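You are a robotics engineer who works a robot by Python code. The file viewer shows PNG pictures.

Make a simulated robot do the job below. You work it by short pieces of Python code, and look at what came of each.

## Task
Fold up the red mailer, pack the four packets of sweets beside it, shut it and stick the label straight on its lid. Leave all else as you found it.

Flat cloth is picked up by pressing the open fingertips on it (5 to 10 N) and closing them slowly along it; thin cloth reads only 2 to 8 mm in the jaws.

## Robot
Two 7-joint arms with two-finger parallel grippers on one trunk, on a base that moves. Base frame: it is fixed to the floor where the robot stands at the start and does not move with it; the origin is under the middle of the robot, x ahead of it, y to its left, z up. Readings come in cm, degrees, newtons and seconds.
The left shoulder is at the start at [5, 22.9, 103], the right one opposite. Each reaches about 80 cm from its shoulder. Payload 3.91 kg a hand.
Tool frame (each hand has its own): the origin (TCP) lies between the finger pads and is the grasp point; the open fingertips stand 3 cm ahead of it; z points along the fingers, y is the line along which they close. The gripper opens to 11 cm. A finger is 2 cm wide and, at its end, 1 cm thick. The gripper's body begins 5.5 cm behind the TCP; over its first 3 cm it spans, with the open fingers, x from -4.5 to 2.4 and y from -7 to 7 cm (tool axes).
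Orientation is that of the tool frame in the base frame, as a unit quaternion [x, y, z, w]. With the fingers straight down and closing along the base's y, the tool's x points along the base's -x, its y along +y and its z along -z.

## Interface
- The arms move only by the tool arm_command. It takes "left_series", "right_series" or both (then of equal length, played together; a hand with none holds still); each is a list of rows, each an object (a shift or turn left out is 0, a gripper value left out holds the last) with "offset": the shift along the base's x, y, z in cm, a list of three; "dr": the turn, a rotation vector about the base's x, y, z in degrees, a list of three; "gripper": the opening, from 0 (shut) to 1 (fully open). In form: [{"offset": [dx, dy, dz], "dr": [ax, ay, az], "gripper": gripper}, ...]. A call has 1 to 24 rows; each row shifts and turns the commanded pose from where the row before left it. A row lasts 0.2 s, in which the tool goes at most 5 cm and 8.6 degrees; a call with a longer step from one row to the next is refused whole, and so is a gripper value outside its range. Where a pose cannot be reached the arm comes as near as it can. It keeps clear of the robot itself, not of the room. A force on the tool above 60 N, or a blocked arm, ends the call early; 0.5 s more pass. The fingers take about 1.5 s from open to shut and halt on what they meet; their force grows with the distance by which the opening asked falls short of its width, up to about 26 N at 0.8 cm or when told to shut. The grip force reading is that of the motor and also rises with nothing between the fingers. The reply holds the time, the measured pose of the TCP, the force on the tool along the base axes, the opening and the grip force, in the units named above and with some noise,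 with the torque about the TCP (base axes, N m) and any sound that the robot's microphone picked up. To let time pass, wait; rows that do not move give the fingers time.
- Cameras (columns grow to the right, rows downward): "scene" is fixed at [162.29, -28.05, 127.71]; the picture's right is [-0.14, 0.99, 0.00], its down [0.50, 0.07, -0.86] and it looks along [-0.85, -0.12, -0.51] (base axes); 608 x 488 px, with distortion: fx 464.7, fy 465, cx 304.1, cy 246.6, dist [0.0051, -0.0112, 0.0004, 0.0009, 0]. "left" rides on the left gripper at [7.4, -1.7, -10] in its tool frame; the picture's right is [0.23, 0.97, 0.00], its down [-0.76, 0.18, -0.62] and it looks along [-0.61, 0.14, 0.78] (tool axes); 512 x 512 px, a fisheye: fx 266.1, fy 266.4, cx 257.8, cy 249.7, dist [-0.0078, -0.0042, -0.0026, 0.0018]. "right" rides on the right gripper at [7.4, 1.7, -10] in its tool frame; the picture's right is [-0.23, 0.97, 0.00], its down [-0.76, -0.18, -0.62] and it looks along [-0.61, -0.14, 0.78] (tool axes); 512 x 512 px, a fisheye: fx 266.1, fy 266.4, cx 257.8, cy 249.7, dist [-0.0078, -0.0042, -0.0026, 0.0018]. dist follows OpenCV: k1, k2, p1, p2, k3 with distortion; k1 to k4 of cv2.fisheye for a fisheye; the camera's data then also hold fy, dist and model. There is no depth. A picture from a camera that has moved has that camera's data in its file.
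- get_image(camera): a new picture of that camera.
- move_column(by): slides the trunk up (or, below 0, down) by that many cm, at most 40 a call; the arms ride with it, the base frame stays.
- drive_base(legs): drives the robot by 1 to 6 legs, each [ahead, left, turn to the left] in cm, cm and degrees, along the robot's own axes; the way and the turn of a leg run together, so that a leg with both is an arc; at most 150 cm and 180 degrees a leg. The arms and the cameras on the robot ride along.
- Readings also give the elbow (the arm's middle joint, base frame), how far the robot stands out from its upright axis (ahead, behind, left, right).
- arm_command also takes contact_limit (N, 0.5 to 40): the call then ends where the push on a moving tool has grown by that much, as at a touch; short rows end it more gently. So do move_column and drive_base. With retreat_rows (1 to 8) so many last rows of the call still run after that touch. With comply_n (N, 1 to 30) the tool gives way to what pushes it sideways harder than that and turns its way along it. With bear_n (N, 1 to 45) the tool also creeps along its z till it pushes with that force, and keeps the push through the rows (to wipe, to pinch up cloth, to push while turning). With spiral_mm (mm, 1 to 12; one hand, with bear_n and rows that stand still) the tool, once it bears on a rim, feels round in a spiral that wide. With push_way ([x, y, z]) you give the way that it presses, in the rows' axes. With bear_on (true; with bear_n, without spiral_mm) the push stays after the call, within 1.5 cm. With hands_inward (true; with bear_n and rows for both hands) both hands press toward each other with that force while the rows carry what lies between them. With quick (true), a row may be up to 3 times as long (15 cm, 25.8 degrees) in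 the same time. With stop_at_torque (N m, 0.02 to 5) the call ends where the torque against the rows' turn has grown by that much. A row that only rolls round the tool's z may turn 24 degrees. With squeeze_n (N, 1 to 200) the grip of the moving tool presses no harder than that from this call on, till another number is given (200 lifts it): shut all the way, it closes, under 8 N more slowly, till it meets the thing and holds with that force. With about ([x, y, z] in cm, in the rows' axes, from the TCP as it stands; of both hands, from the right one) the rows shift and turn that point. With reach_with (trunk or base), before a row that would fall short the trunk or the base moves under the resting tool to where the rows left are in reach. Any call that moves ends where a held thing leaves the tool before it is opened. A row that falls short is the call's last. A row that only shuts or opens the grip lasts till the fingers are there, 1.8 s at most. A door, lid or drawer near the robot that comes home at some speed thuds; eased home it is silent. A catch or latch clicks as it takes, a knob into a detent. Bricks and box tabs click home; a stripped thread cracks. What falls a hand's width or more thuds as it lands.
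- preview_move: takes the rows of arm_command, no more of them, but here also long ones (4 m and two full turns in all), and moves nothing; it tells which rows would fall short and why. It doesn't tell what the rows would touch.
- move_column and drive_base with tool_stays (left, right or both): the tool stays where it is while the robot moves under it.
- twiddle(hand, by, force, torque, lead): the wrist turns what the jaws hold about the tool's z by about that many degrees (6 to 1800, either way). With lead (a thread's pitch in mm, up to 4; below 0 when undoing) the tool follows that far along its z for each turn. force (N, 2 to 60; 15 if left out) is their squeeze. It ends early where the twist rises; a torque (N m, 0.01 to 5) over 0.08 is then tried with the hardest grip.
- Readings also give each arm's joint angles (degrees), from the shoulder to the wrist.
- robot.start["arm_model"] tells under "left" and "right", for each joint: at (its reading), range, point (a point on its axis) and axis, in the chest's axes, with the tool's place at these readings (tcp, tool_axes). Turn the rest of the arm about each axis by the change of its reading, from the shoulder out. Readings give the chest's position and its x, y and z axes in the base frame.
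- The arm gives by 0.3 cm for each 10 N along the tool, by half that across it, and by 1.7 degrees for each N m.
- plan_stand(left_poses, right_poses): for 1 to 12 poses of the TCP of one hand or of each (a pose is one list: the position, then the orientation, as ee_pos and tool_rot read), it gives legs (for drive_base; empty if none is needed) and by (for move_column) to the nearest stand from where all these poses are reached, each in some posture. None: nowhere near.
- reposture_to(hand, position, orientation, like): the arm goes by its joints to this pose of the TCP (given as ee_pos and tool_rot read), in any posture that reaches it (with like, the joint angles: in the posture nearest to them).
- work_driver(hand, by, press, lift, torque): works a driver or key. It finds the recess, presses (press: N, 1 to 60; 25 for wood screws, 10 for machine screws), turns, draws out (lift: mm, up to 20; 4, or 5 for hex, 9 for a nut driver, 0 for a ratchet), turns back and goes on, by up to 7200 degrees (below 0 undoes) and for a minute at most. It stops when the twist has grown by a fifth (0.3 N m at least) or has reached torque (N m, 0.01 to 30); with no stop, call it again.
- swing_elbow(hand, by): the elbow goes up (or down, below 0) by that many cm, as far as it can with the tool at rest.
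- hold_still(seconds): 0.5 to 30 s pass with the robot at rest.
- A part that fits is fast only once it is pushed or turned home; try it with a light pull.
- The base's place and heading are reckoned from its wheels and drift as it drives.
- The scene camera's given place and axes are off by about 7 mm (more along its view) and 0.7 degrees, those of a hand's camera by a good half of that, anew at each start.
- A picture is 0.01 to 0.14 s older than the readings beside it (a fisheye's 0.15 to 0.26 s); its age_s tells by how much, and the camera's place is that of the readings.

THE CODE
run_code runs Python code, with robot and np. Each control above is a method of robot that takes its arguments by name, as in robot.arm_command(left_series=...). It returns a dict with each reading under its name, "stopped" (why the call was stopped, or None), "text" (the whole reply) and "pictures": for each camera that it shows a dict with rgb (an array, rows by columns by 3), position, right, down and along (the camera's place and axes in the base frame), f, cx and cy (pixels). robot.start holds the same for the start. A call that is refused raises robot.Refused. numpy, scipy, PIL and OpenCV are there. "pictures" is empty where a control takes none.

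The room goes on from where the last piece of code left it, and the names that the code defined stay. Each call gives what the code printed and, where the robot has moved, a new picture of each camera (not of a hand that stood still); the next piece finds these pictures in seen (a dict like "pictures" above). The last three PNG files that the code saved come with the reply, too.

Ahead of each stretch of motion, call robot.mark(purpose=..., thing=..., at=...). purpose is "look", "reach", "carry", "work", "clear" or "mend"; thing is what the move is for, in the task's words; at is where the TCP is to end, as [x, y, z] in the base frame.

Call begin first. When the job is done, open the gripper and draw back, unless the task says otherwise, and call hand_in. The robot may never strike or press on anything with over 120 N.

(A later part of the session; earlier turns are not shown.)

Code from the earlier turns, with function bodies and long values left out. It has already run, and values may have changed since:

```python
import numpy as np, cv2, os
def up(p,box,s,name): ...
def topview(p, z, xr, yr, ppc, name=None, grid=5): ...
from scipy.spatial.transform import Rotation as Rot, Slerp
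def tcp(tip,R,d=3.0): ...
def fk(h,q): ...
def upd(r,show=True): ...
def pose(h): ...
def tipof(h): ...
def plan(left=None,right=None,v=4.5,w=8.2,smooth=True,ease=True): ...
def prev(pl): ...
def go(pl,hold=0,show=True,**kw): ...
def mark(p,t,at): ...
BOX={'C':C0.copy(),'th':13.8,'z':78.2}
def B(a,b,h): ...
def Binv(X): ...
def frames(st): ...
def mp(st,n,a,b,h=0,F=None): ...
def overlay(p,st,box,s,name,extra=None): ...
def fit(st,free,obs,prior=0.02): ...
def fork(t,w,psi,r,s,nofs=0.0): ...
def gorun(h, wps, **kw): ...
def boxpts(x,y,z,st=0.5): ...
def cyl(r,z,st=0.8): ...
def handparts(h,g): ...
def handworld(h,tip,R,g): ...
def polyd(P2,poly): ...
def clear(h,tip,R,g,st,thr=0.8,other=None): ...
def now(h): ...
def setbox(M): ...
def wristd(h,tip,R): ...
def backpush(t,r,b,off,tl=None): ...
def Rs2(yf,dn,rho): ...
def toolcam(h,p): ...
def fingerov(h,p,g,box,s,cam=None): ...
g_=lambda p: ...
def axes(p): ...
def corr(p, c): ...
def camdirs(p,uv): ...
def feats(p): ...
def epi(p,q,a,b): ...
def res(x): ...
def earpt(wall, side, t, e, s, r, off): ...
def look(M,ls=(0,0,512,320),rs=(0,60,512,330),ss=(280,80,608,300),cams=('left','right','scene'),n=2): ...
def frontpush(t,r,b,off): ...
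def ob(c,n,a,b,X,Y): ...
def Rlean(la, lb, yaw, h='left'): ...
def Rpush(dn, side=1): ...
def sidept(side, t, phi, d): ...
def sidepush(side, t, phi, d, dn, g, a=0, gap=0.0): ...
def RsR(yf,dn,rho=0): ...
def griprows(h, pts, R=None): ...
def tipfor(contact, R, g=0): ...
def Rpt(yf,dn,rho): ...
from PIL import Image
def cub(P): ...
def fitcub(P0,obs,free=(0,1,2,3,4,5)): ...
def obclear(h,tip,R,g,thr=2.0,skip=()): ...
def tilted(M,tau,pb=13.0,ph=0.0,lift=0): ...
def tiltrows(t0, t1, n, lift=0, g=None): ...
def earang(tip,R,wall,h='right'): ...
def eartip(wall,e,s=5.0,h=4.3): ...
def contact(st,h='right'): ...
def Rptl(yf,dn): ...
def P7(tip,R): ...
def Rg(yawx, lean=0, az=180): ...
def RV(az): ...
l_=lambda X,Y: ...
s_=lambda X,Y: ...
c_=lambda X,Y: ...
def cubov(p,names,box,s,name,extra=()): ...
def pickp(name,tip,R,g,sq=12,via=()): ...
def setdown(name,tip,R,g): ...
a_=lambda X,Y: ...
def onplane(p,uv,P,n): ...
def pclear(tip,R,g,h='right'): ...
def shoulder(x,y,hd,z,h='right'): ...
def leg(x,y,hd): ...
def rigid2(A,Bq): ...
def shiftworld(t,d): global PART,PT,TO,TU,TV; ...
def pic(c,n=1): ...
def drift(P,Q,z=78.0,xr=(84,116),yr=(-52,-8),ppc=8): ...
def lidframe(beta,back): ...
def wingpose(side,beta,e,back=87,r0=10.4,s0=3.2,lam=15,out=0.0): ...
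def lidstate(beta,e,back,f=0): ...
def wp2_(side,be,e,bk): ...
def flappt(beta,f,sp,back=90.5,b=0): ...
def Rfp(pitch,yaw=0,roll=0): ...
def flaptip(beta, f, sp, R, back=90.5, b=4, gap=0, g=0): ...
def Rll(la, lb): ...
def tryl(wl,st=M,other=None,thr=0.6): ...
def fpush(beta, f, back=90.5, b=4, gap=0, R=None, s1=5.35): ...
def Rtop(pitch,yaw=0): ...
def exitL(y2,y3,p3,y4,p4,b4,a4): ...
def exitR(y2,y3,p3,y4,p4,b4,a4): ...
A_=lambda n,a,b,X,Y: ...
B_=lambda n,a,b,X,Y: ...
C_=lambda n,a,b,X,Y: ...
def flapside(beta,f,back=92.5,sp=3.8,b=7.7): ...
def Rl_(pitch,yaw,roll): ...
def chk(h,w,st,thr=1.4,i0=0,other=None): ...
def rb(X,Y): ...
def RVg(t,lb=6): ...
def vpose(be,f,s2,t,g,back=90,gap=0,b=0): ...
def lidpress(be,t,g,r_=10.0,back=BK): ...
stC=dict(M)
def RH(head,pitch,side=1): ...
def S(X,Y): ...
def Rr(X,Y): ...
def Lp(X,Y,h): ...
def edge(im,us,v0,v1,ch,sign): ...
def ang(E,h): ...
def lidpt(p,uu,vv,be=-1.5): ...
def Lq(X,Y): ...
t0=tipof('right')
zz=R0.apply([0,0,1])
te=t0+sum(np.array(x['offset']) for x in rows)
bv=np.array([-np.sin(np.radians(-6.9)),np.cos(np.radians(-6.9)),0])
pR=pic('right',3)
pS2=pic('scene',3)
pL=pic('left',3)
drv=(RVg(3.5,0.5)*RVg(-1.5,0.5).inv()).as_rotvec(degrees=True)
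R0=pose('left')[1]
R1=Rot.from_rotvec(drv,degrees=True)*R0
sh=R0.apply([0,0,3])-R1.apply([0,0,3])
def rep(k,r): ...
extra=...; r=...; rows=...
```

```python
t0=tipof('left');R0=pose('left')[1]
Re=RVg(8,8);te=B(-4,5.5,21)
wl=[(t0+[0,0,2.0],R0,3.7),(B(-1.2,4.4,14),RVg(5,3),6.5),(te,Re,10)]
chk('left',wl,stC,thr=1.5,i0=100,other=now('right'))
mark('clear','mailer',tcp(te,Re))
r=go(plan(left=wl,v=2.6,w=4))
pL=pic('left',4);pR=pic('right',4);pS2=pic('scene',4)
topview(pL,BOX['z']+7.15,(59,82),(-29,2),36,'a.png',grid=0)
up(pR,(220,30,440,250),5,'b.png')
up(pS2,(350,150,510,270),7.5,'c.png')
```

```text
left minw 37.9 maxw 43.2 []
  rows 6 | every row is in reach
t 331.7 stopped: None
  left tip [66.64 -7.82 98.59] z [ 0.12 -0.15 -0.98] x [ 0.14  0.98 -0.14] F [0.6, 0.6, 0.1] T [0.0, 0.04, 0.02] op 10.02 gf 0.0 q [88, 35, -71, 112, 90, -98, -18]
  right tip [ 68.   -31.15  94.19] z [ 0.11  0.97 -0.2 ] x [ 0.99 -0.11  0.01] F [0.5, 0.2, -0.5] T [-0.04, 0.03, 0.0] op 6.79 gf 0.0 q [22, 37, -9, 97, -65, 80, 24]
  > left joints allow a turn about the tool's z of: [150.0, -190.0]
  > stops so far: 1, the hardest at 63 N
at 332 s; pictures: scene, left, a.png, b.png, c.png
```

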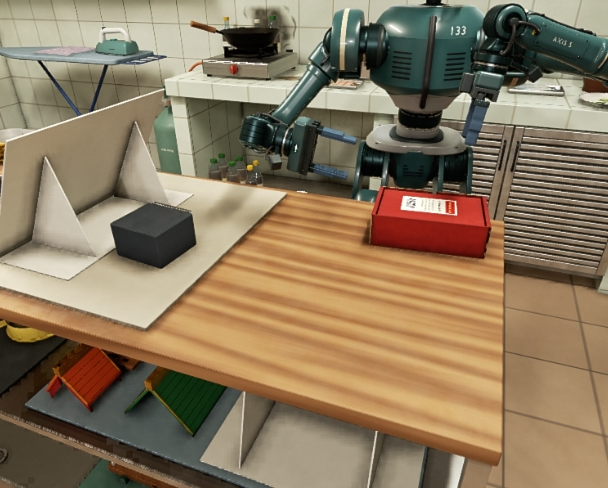

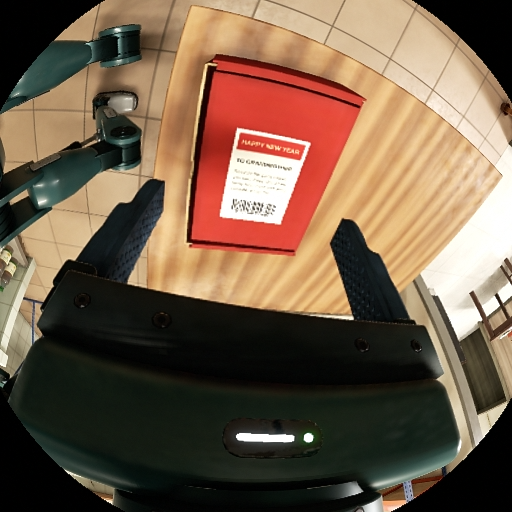

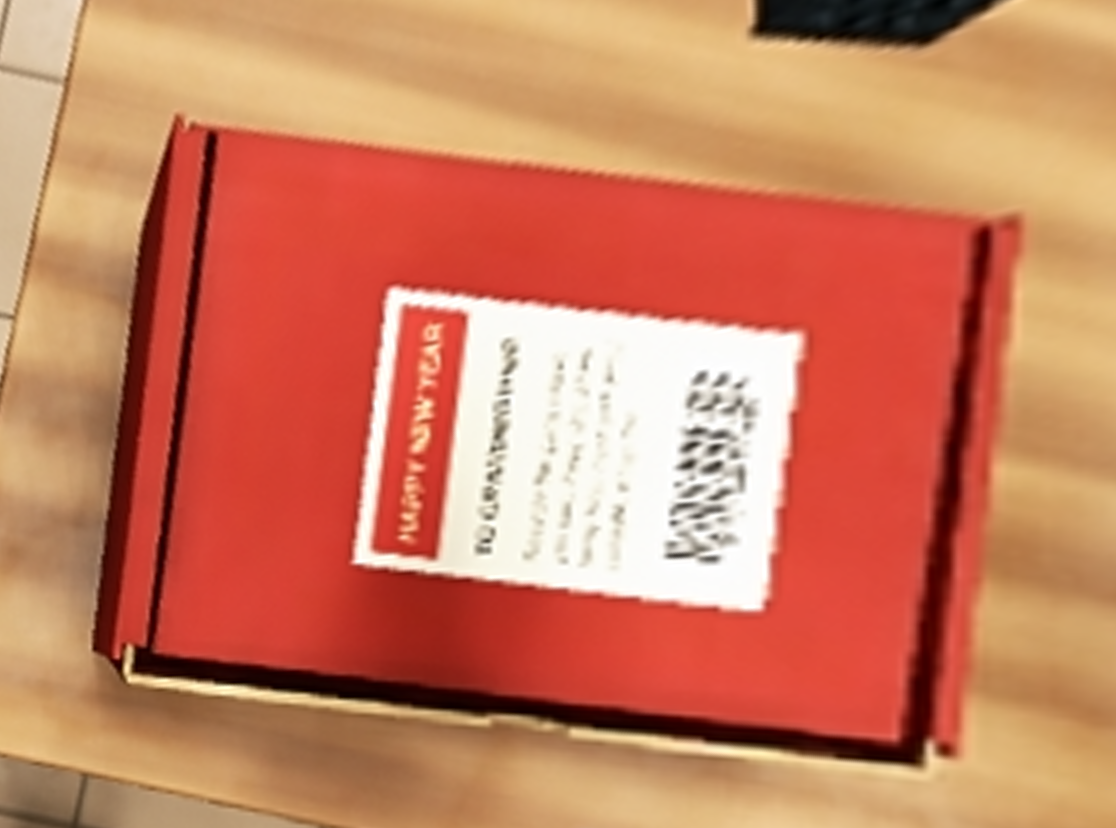

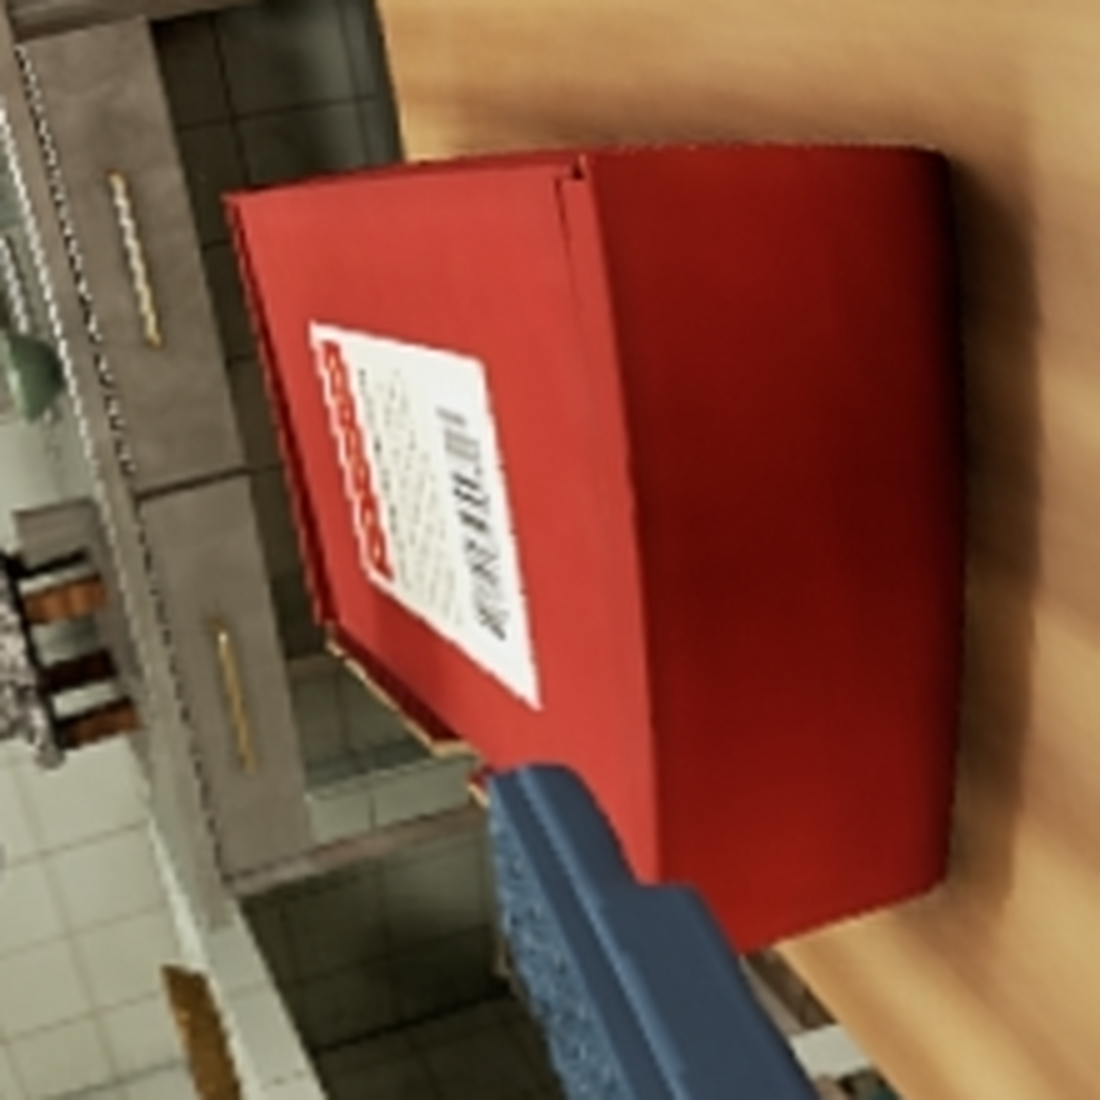

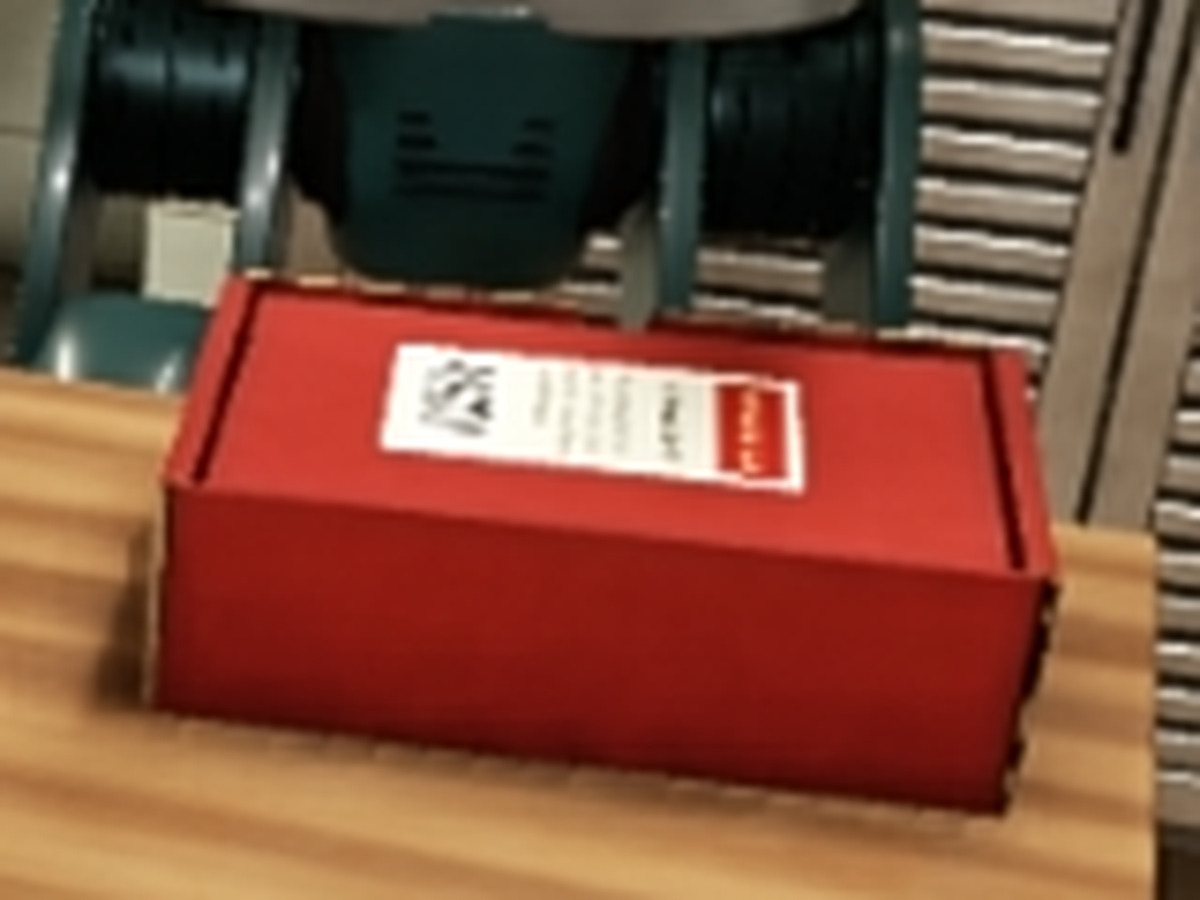

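```python
r=robot.hold_still(seconds=3);upd(r,False)
pE=pic('scene',4);pL2=pic('left',4)
s0=robot.start['pictures']['scene']['rgb']
Image.fromarray(np.concatenate([s0,pE['rgb']],1)).resize((1824,732),Image.LANCZOS).save('a.png')
d=np.abs(cv2.GaussianBlur(s0.astype(np.float32),(0,0),1)-cv2.GaussianBlur(pE['rgb'].astype(np.float32),(0,0),1)).max(2)
Image.fromarray(np.clip(d*3,0,255).astype(np.uint8)).resize((1216,976)).save('b.png')
dd=np.abs(pL2['rgb'].astype(float)-pL['rgb'])[50:260,185:370];print('left view change',dd.mean().round(2),np.percentile(dd,99.5))
up(pL2,(160,30,400,270),4.5,'c.png')
```

```text
left view change 12.23 160.0
at 335 s; pictures: scene, a.png, b.png, c.png
```

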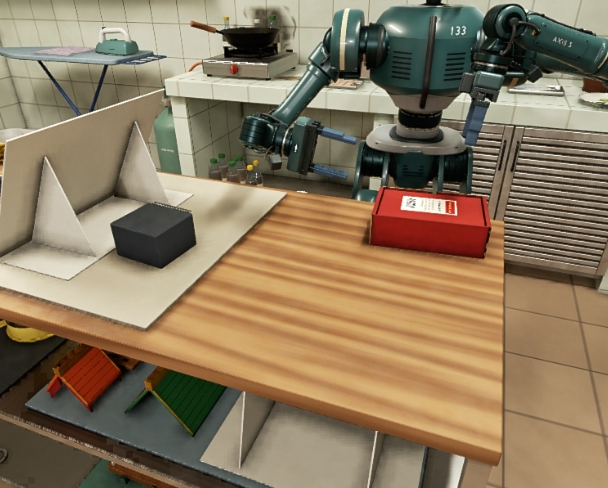

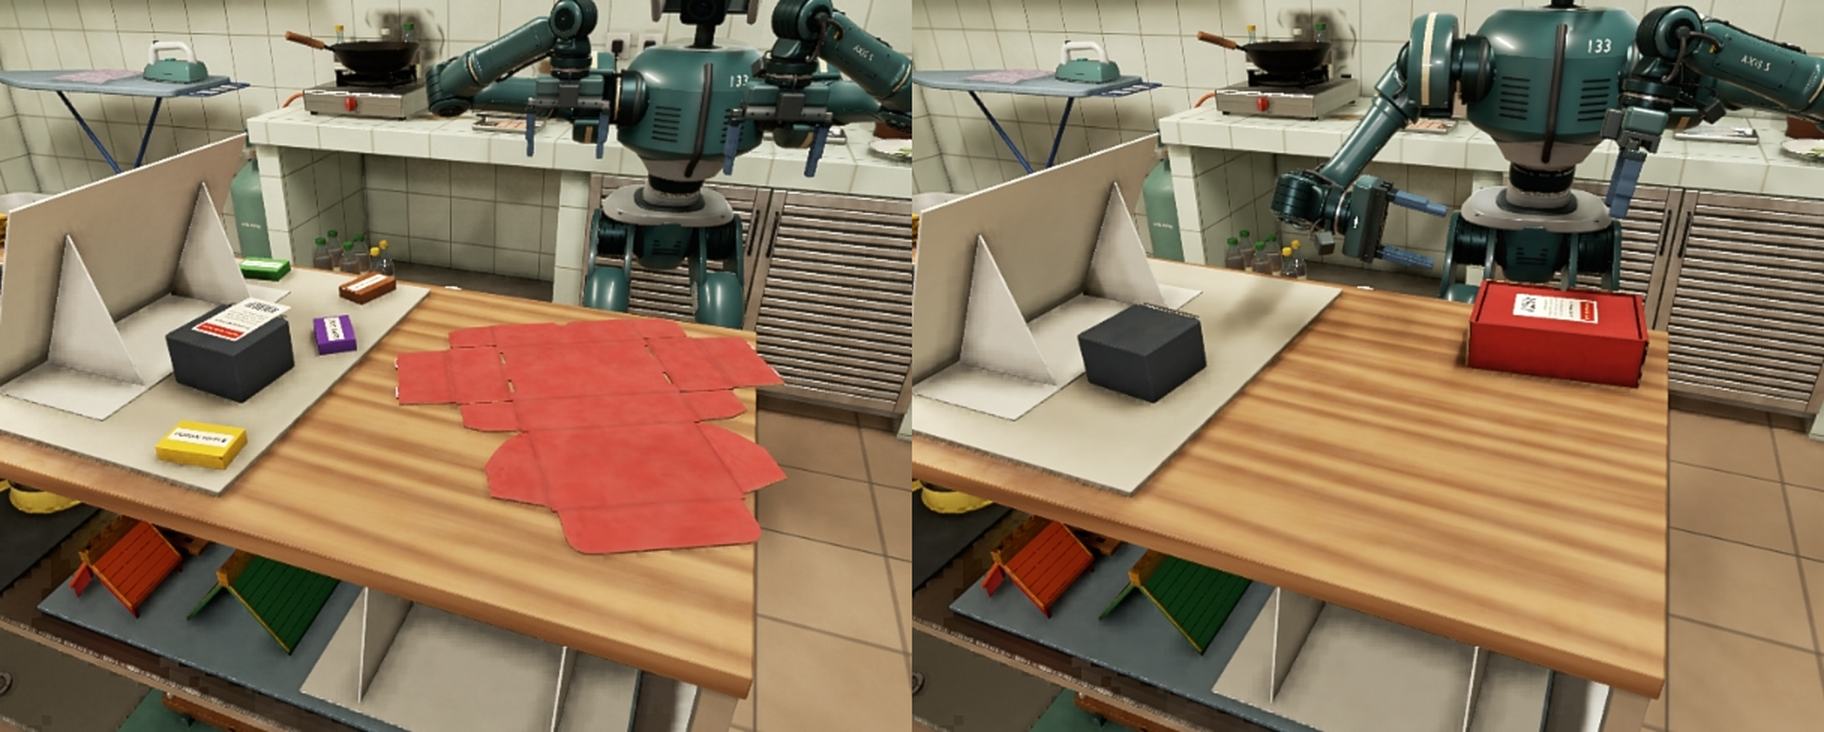

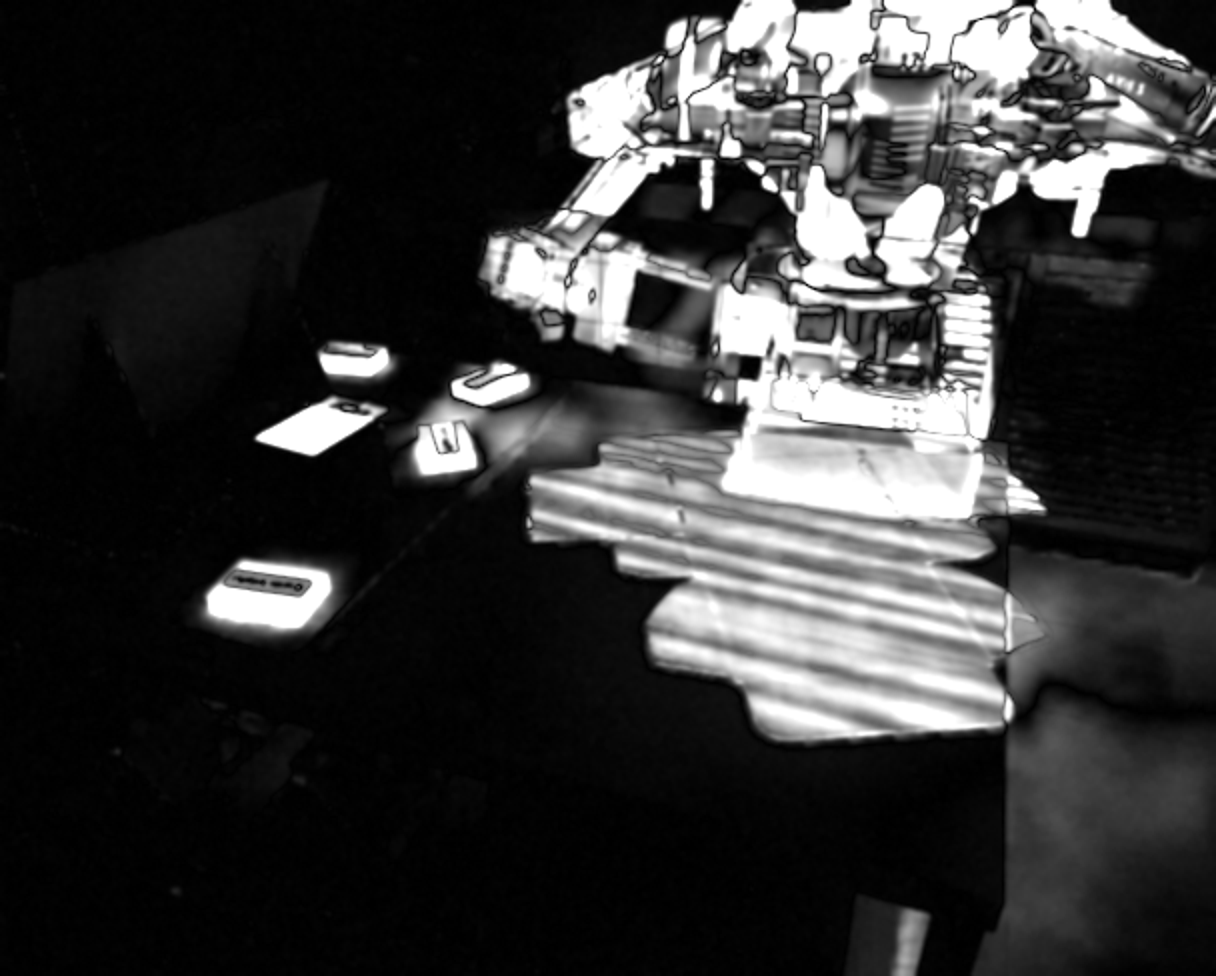

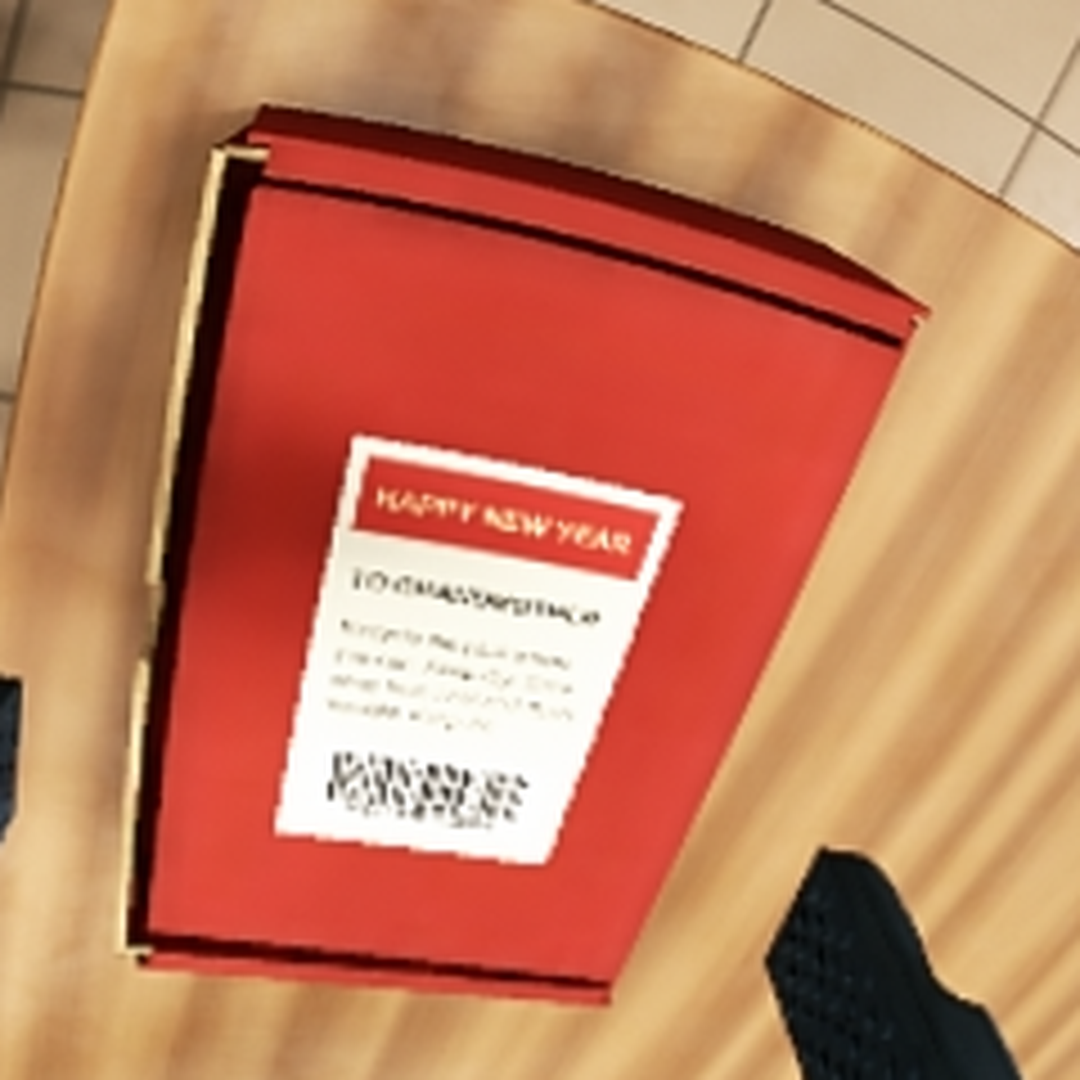

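```python
a=pS2['rgb'][180:262,365:495].astype(float);b=pE['rgb'][180:262,365:495].astype(float)
print('scene change on the box',np.abs(a-b).mean().round(2),np.abs(a-b).max().round(0))
print('left camera moved',(pL2['position']-pL['position']).round(2))
g=lambda p,s:cv2.cvtColor(np.ascontiguousarray(p['rgb'][s]),cv2.COLOR_RGB2GRAY).astype(np.float32)
for nm,s in[('label',np.s_[120:230,215:315]),('table edge',np.s_[0:60,180:330])]:
    A_,B_=g(pL,s),g(pL2,s);print(nm,np.round(cv2.phaseCorrelate(A_,B_,cv2.createHanningWindow(A_.shape[::-1],cv2.CV_32F))[0],2))
```

```text
scene change on the box 0.45 7.0
left camera moved [ 0.04 -0.03 -0.04]
label [ 1.01 -1.74]
table edge [ 0.37 -0.66]
at 335 s; pictures: none, as the robot has not moved
```

Request:
hand_in()

```text
Handed in.
```

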